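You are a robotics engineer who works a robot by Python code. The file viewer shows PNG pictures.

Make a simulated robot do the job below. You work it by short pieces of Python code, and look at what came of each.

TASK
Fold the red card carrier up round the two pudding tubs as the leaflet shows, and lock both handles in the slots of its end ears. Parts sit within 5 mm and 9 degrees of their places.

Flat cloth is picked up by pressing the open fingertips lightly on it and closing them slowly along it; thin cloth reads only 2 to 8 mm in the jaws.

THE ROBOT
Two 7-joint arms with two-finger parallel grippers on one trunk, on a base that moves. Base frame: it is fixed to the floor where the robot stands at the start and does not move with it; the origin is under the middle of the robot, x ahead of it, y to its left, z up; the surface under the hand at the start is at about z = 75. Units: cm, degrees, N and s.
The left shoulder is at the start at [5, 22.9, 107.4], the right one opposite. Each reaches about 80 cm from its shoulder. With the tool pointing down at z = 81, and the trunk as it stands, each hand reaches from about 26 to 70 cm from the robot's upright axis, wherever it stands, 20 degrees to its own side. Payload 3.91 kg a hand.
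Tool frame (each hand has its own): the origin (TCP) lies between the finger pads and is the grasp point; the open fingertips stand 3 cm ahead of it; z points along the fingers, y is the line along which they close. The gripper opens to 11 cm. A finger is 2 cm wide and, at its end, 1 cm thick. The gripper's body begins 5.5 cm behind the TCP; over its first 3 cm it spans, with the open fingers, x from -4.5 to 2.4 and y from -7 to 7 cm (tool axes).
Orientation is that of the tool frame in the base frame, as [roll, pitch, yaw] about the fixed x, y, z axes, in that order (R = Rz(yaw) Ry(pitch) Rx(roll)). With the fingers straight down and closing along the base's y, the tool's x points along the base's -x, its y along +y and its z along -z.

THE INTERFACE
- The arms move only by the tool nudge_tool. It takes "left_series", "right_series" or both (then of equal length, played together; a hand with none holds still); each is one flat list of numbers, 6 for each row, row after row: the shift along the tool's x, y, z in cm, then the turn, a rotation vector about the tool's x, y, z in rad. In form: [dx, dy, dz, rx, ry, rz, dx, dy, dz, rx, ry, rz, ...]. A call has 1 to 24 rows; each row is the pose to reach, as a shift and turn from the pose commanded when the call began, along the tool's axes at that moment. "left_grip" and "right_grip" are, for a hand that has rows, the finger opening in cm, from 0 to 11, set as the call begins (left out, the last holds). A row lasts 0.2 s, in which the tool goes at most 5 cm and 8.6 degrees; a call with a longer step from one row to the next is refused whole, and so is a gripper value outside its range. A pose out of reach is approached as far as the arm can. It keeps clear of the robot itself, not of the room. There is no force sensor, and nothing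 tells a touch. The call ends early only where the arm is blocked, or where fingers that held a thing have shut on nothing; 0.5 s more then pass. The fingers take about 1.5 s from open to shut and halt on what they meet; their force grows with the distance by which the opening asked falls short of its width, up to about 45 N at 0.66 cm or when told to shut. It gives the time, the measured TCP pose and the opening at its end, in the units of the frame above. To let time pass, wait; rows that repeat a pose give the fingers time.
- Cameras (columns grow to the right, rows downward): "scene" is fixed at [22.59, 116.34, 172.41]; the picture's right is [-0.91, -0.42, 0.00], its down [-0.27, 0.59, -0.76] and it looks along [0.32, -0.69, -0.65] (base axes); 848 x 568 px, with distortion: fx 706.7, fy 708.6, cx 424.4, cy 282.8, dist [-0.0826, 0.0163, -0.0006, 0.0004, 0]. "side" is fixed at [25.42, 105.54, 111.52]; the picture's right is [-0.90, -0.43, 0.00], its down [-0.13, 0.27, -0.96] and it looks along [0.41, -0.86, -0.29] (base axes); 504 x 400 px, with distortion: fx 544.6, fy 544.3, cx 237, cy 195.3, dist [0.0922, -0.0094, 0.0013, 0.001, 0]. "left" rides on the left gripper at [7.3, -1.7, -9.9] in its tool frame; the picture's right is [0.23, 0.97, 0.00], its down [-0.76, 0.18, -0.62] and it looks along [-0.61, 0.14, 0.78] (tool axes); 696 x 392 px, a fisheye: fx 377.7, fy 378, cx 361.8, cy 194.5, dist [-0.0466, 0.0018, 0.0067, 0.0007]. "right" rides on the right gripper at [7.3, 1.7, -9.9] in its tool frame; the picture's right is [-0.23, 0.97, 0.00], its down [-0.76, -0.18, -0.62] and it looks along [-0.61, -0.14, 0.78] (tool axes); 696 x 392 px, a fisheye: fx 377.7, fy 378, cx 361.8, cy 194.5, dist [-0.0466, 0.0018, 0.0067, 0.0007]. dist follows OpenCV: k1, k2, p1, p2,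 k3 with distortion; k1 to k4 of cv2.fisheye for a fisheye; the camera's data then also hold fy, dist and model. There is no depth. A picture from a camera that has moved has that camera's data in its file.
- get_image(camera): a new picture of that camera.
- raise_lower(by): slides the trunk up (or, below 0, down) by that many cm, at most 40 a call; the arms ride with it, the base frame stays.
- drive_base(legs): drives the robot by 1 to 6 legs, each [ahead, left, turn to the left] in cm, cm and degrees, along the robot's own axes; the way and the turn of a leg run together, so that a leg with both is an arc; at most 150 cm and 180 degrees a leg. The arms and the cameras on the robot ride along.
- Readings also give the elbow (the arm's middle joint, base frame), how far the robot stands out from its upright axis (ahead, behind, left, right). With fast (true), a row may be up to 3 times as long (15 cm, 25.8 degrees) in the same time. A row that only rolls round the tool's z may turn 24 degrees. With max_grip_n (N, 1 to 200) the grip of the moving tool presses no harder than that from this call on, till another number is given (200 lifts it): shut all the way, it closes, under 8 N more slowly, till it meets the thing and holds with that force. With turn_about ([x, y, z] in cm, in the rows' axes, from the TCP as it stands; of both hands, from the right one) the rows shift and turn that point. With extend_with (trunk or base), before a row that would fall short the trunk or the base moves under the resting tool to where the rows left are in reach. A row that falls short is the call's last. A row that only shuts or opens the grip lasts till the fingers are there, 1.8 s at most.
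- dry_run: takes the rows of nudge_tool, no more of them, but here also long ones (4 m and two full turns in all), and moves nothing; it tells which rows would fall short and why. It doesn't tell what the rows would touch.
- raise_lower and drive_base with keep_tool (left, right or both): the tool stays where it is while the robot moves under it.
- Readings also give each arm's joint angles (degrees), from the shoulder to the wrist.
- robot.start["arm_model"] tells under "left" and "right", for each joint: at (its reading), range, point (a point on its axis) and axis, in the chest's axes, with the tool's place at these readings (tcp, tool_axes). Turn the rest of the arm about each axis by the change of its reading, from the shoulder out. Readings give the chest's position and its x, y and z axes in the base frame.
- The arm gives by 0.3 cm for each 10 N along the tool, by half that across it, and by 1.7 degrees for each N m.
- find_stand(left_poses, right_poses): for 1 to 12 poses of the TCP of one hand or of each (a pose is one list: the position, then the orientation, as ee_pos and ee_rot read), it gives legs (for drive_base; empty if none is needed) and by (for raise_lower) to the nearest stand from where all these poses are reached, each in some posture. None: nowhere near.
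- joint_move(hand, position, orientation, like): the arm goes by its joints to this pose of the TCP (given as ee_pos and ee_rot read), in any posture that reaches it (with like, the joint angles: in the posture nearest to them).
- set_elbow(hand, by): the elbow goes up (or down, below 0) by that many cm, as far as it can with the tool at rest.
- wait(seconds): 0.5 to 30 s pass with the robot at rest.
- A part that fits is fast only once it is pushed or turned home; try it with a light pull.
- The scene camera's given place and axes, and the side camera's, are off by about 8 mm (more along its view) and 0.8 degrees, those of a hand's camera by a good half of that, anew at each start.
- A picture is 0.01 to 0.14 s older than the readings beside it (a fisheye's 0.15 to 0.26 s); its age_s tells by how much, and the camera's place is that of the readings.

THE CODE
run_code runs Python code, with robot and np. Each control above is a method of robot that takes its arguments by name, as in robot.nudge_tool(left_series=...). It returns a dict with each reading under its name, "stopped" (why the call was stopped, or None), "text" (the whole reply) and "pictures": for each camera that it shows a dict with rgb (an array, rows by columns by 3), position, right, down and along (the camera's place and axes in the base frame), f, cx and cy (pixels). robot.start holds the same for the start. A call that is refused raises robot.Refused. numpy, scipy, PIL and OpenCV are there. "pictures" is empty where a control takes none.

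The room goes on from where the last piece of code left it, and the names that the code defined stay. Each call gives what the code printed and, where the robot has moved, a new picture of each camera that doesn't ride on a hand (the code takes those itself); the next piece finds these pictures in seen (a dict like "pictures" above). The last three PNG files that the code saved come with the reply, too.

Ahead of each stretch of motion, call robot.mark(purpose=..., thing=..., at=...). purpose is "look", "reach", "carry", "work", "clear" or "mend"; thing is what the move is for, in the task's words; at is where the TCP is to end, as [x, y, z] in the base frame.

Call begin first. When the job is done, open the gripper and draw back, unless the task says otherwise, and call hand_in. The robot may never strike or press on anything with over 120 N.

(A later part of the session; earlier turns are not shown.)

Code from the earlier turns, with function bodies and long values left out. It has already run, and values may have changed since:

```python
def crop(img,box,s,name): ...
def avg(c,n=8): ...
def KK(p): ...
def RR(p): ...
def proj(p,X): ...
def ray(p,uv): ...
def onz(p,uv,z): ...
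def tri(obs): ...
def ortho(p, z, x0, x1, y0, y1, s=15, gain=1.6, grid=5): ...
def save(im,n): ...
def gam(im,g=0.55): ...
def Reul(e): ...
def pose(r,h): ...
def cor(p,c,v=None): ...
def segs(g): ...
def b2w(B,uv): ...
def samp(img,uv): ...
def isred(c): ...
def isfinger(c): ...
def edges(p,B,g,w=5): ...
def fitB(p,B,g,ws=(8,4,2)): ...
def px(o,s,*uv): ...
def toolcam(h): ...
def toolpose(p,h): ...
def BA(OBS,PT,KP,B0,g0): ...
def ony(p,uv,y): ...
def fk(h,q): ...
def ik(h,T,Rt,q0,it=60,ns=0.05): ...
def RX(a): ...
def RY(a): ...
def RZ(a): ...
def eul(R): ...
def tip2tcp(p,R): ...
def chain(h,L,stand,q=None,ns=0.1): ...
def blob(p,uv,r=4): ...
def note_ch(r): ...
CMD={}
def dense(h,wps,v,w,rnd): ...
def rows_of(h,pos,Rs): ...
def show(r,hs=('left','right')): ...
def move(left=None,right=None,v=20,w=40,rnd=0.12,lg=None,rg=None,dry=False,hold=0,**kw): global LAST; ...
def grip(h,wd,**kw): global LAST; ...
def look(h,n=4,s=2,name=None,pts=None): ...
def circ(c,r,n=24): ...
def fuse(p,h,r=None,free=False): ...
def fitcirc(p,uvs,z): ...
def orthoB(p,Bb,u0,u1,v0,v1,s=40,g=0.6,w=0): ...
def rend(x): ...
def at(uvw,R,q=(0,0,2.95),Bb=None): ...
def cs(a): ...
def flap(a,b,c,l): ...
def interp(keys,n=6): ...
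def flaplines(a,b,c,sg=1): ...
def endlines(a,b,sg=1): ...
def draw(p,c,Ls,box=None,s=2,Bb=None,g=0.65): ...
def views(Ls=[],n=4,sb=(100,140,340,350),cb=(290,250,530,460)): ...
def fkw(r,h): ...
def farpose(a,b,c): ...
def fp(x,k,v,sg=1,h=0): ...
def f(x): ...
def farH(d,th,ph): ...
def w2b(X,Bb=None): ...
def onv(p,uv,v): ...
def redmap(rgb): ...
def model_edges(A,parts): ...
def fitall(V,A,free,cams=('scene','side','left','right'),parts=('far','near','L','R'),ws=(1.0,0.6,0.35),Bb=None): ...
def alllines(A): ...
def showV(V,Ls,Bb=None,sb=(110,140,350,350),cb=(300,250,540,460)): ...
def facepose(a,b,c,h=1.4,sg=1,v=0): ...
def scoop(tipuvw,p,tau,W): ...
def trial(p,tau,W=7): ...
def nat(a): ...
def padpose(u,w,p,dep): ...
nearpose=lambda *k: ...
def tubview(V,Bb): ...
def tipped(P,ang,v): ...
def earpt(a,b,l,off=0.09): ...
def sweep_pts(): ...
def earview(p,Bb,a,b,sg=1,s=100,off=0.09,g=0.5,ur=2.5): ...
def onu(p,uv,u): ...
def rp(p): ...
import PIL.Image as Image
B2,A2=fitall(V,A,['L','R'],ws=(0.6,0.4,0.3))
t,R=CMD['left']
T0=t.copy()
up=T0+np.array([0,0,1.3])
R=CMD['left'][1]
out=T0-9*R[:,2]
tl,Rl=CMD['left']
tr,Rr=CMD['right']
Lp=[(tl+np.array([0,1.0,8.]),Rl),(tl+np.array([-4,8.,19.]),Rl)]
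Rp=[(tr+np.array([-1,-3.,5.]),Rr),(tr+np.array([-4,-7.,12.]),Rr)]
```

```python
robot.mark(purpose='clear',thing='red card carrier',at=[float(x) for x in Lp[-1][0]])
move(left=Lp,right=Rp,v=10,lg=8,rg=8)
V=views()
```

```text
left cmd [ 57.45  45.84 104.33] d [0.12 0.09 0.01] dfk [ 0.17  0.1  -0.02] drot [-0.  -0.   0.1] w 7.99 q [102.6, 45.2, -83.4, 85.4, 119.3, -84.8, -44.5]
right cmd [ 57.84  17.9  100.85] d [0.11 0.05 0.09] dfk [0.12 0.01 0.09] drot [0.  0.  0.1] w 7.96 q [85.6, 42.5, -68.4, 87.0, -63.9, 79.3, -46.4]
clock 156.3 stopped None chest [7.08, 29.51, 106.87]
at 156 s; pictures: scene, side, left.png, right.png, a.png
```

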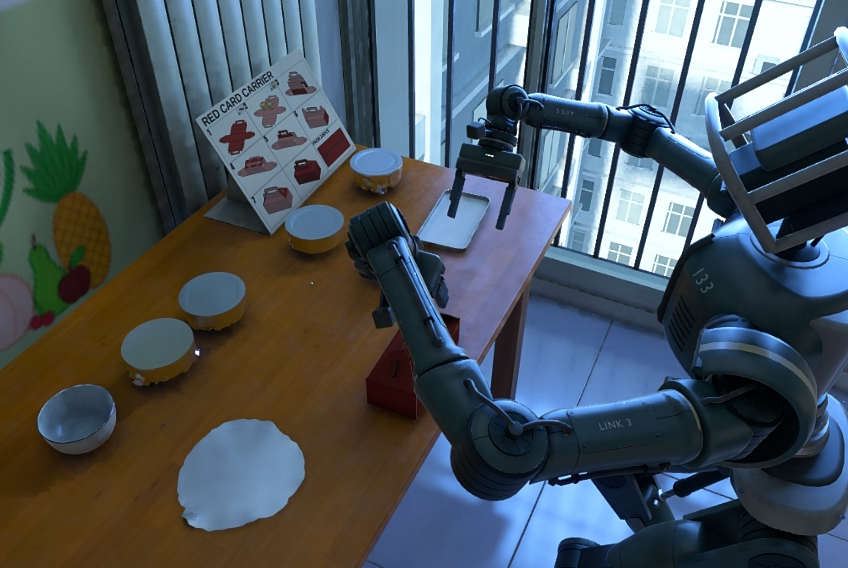

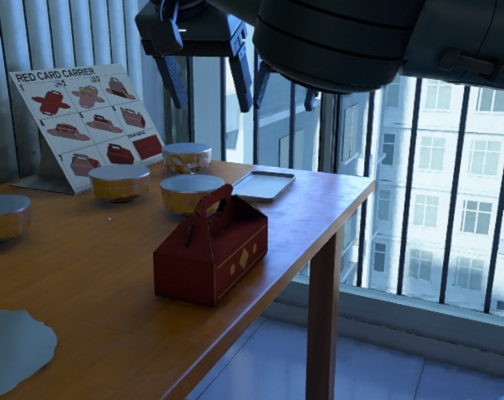

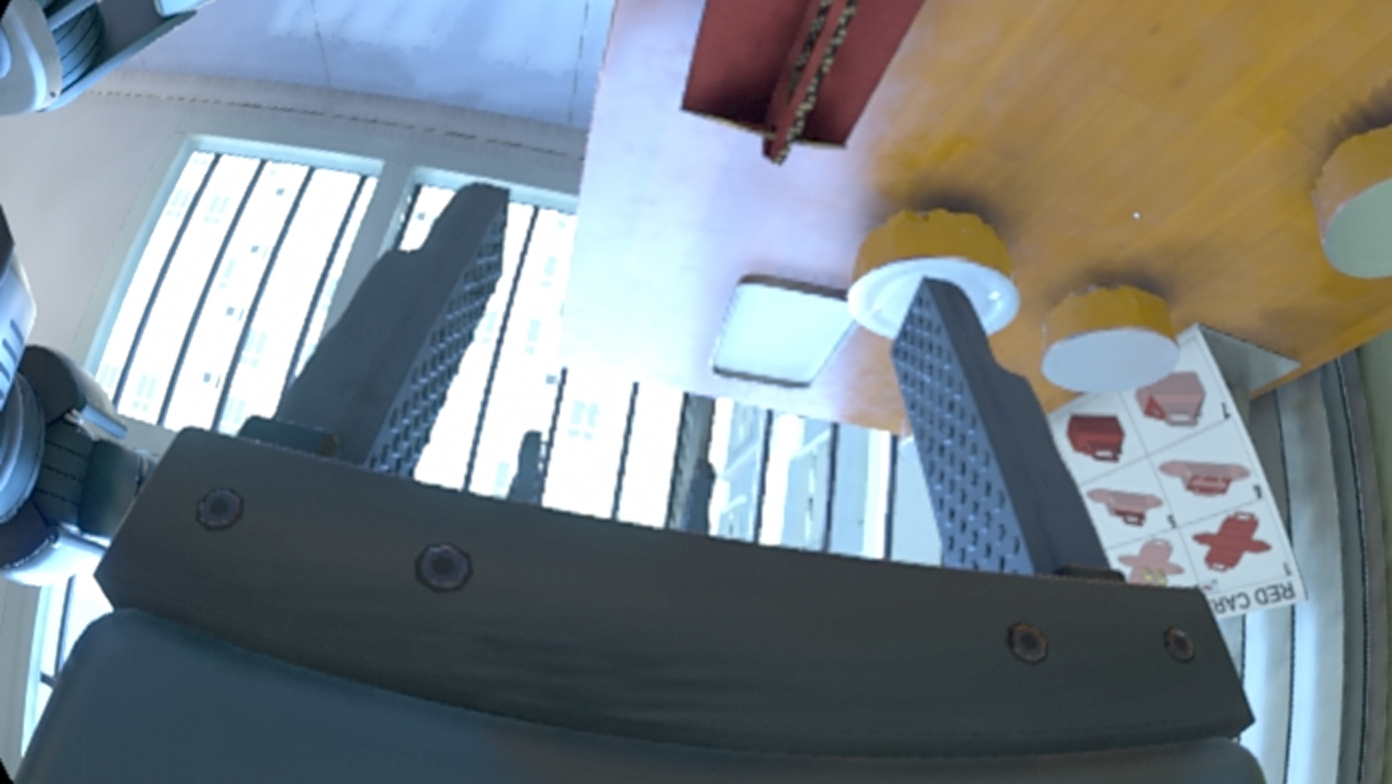

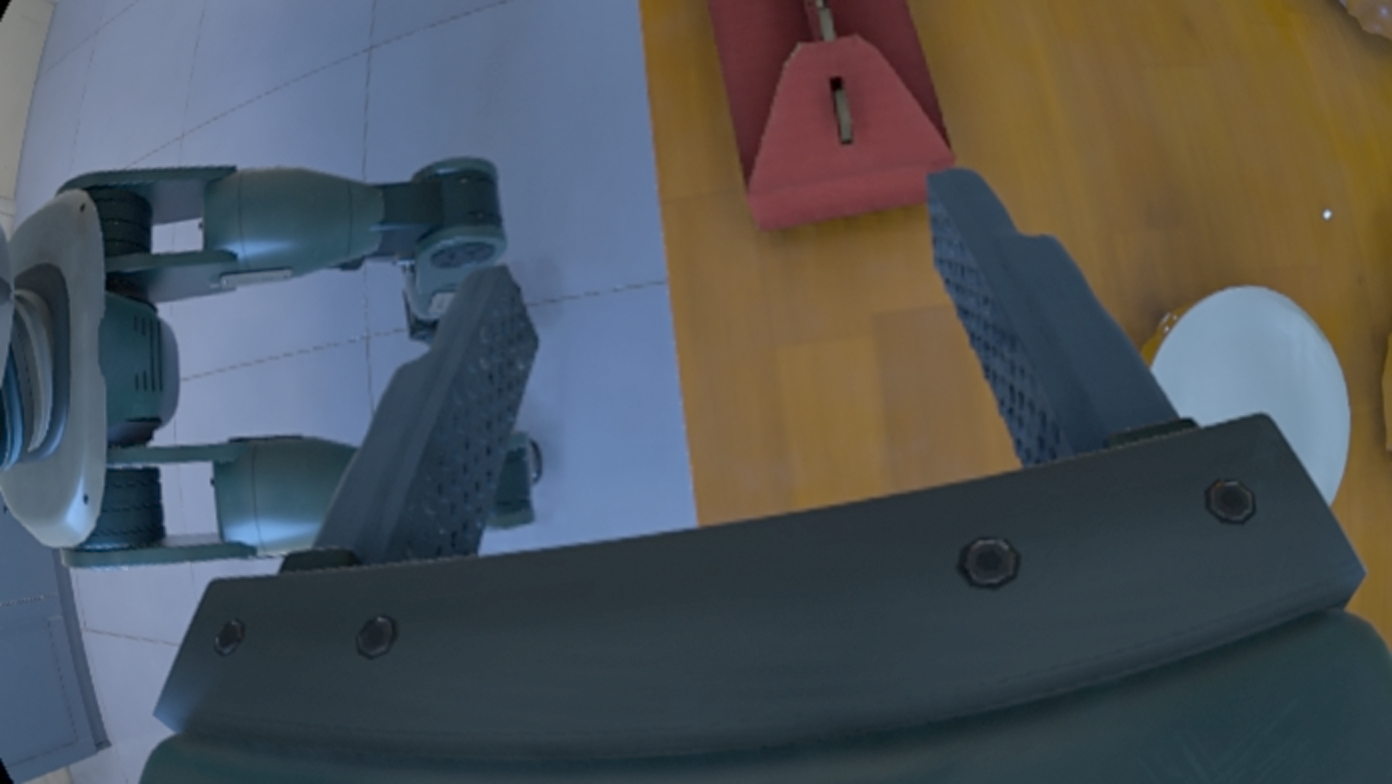

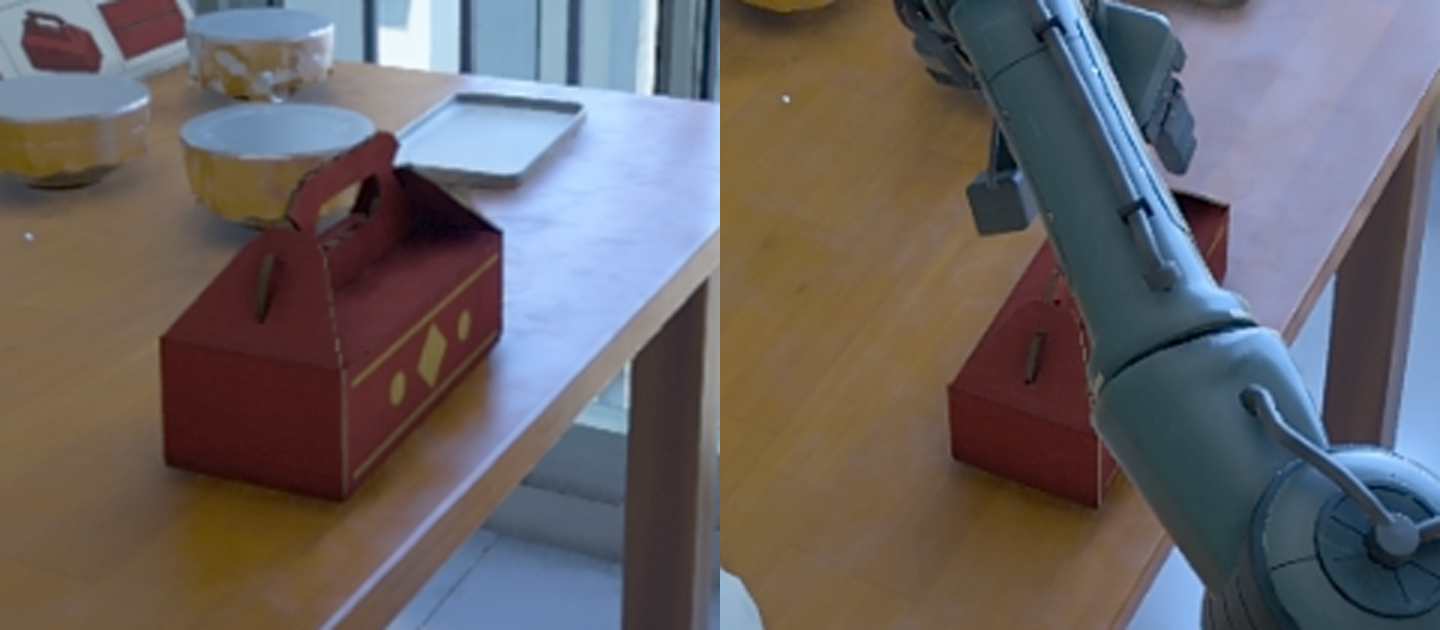

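```python
B3,A3=fitall(V,A2,['far','near','L','R'],ws=(0.5,0.35,0.25),Bb=B2)
import time
acc=np.mean([robot.get_image(camera='scene')['pictures']['scene']['rgb'].astype(float) for _ in range(6)],0)
Image.fromarray(acc[40:240,185:365].astype(np.uint8)).resize((1080,1200),Image.LANCZOS).save('b.png')
acc=np.mean([robot.get_image(camera='side')['pictures']['side']['rgb'].astype(float) for _ in range(6)],0)
Image.fromarray((255*(acc[60:320,0:300]/255)**0.65).astype(np.uint8)).resize((1350,1170),Image.LANCZOS).save('c.png')
```

```text
B [61.76 36.44 75.08  1.34] {'far': array([92.2, 86.9, 89. ]), 'near': array([90.1, 87.5, 88.2]), 'L': array([95.8, 37.7]), 'R': array([94.1, 40.8])} {'scene': 48, 'side': 95, 'left': 81, 'right': 37} 0.6
at 156 s; pictures: b.png, c.png
```

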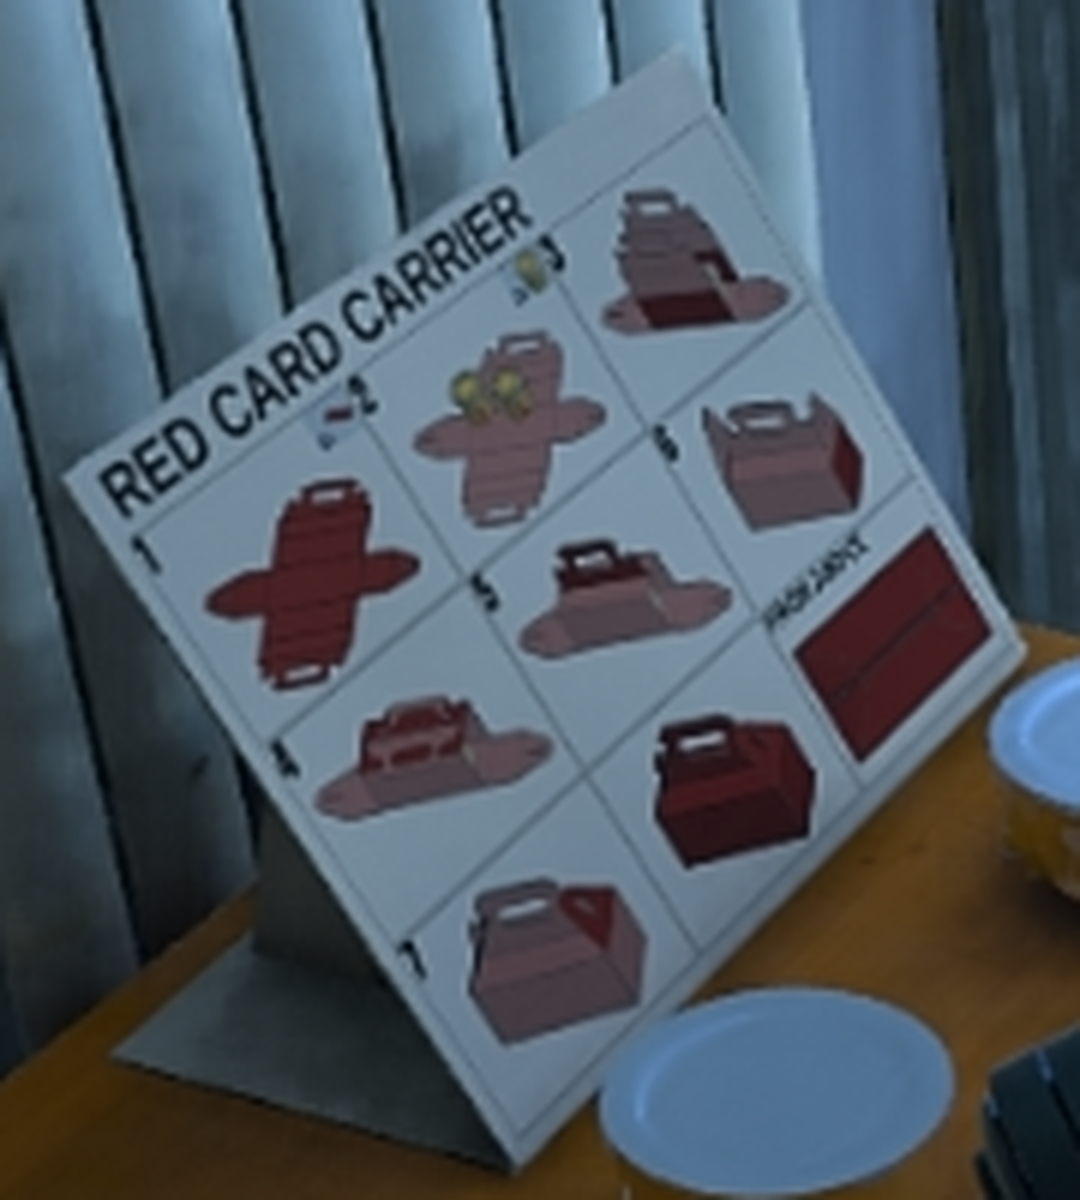

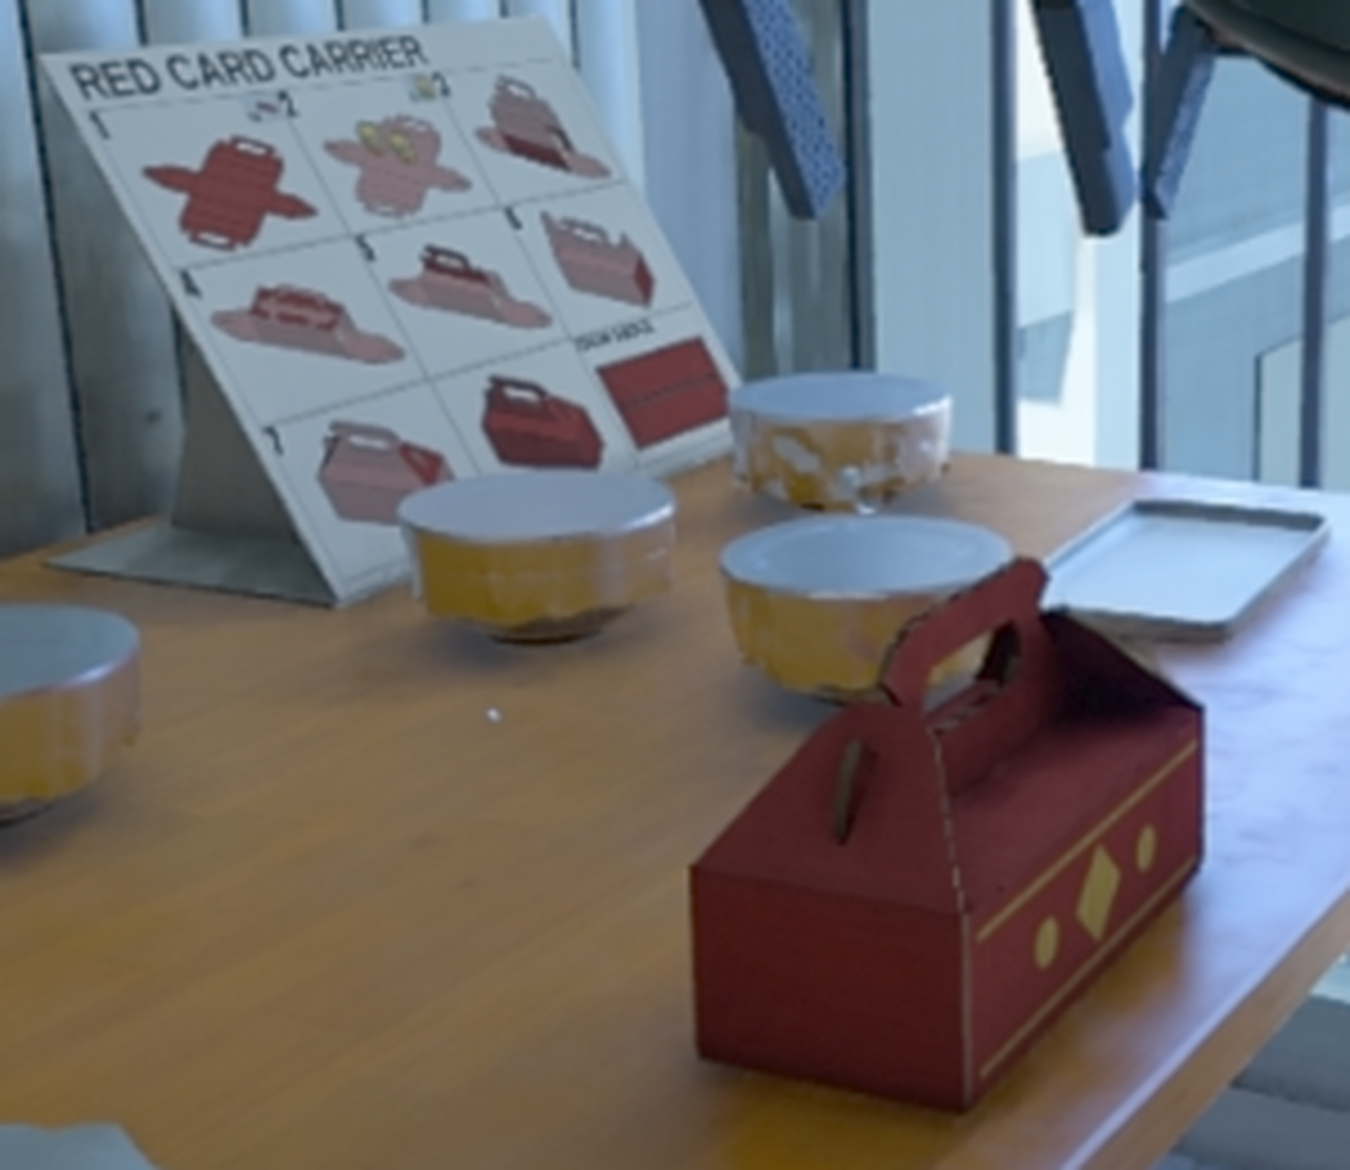

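Request:
hand_in()

```text
Handed in.
```

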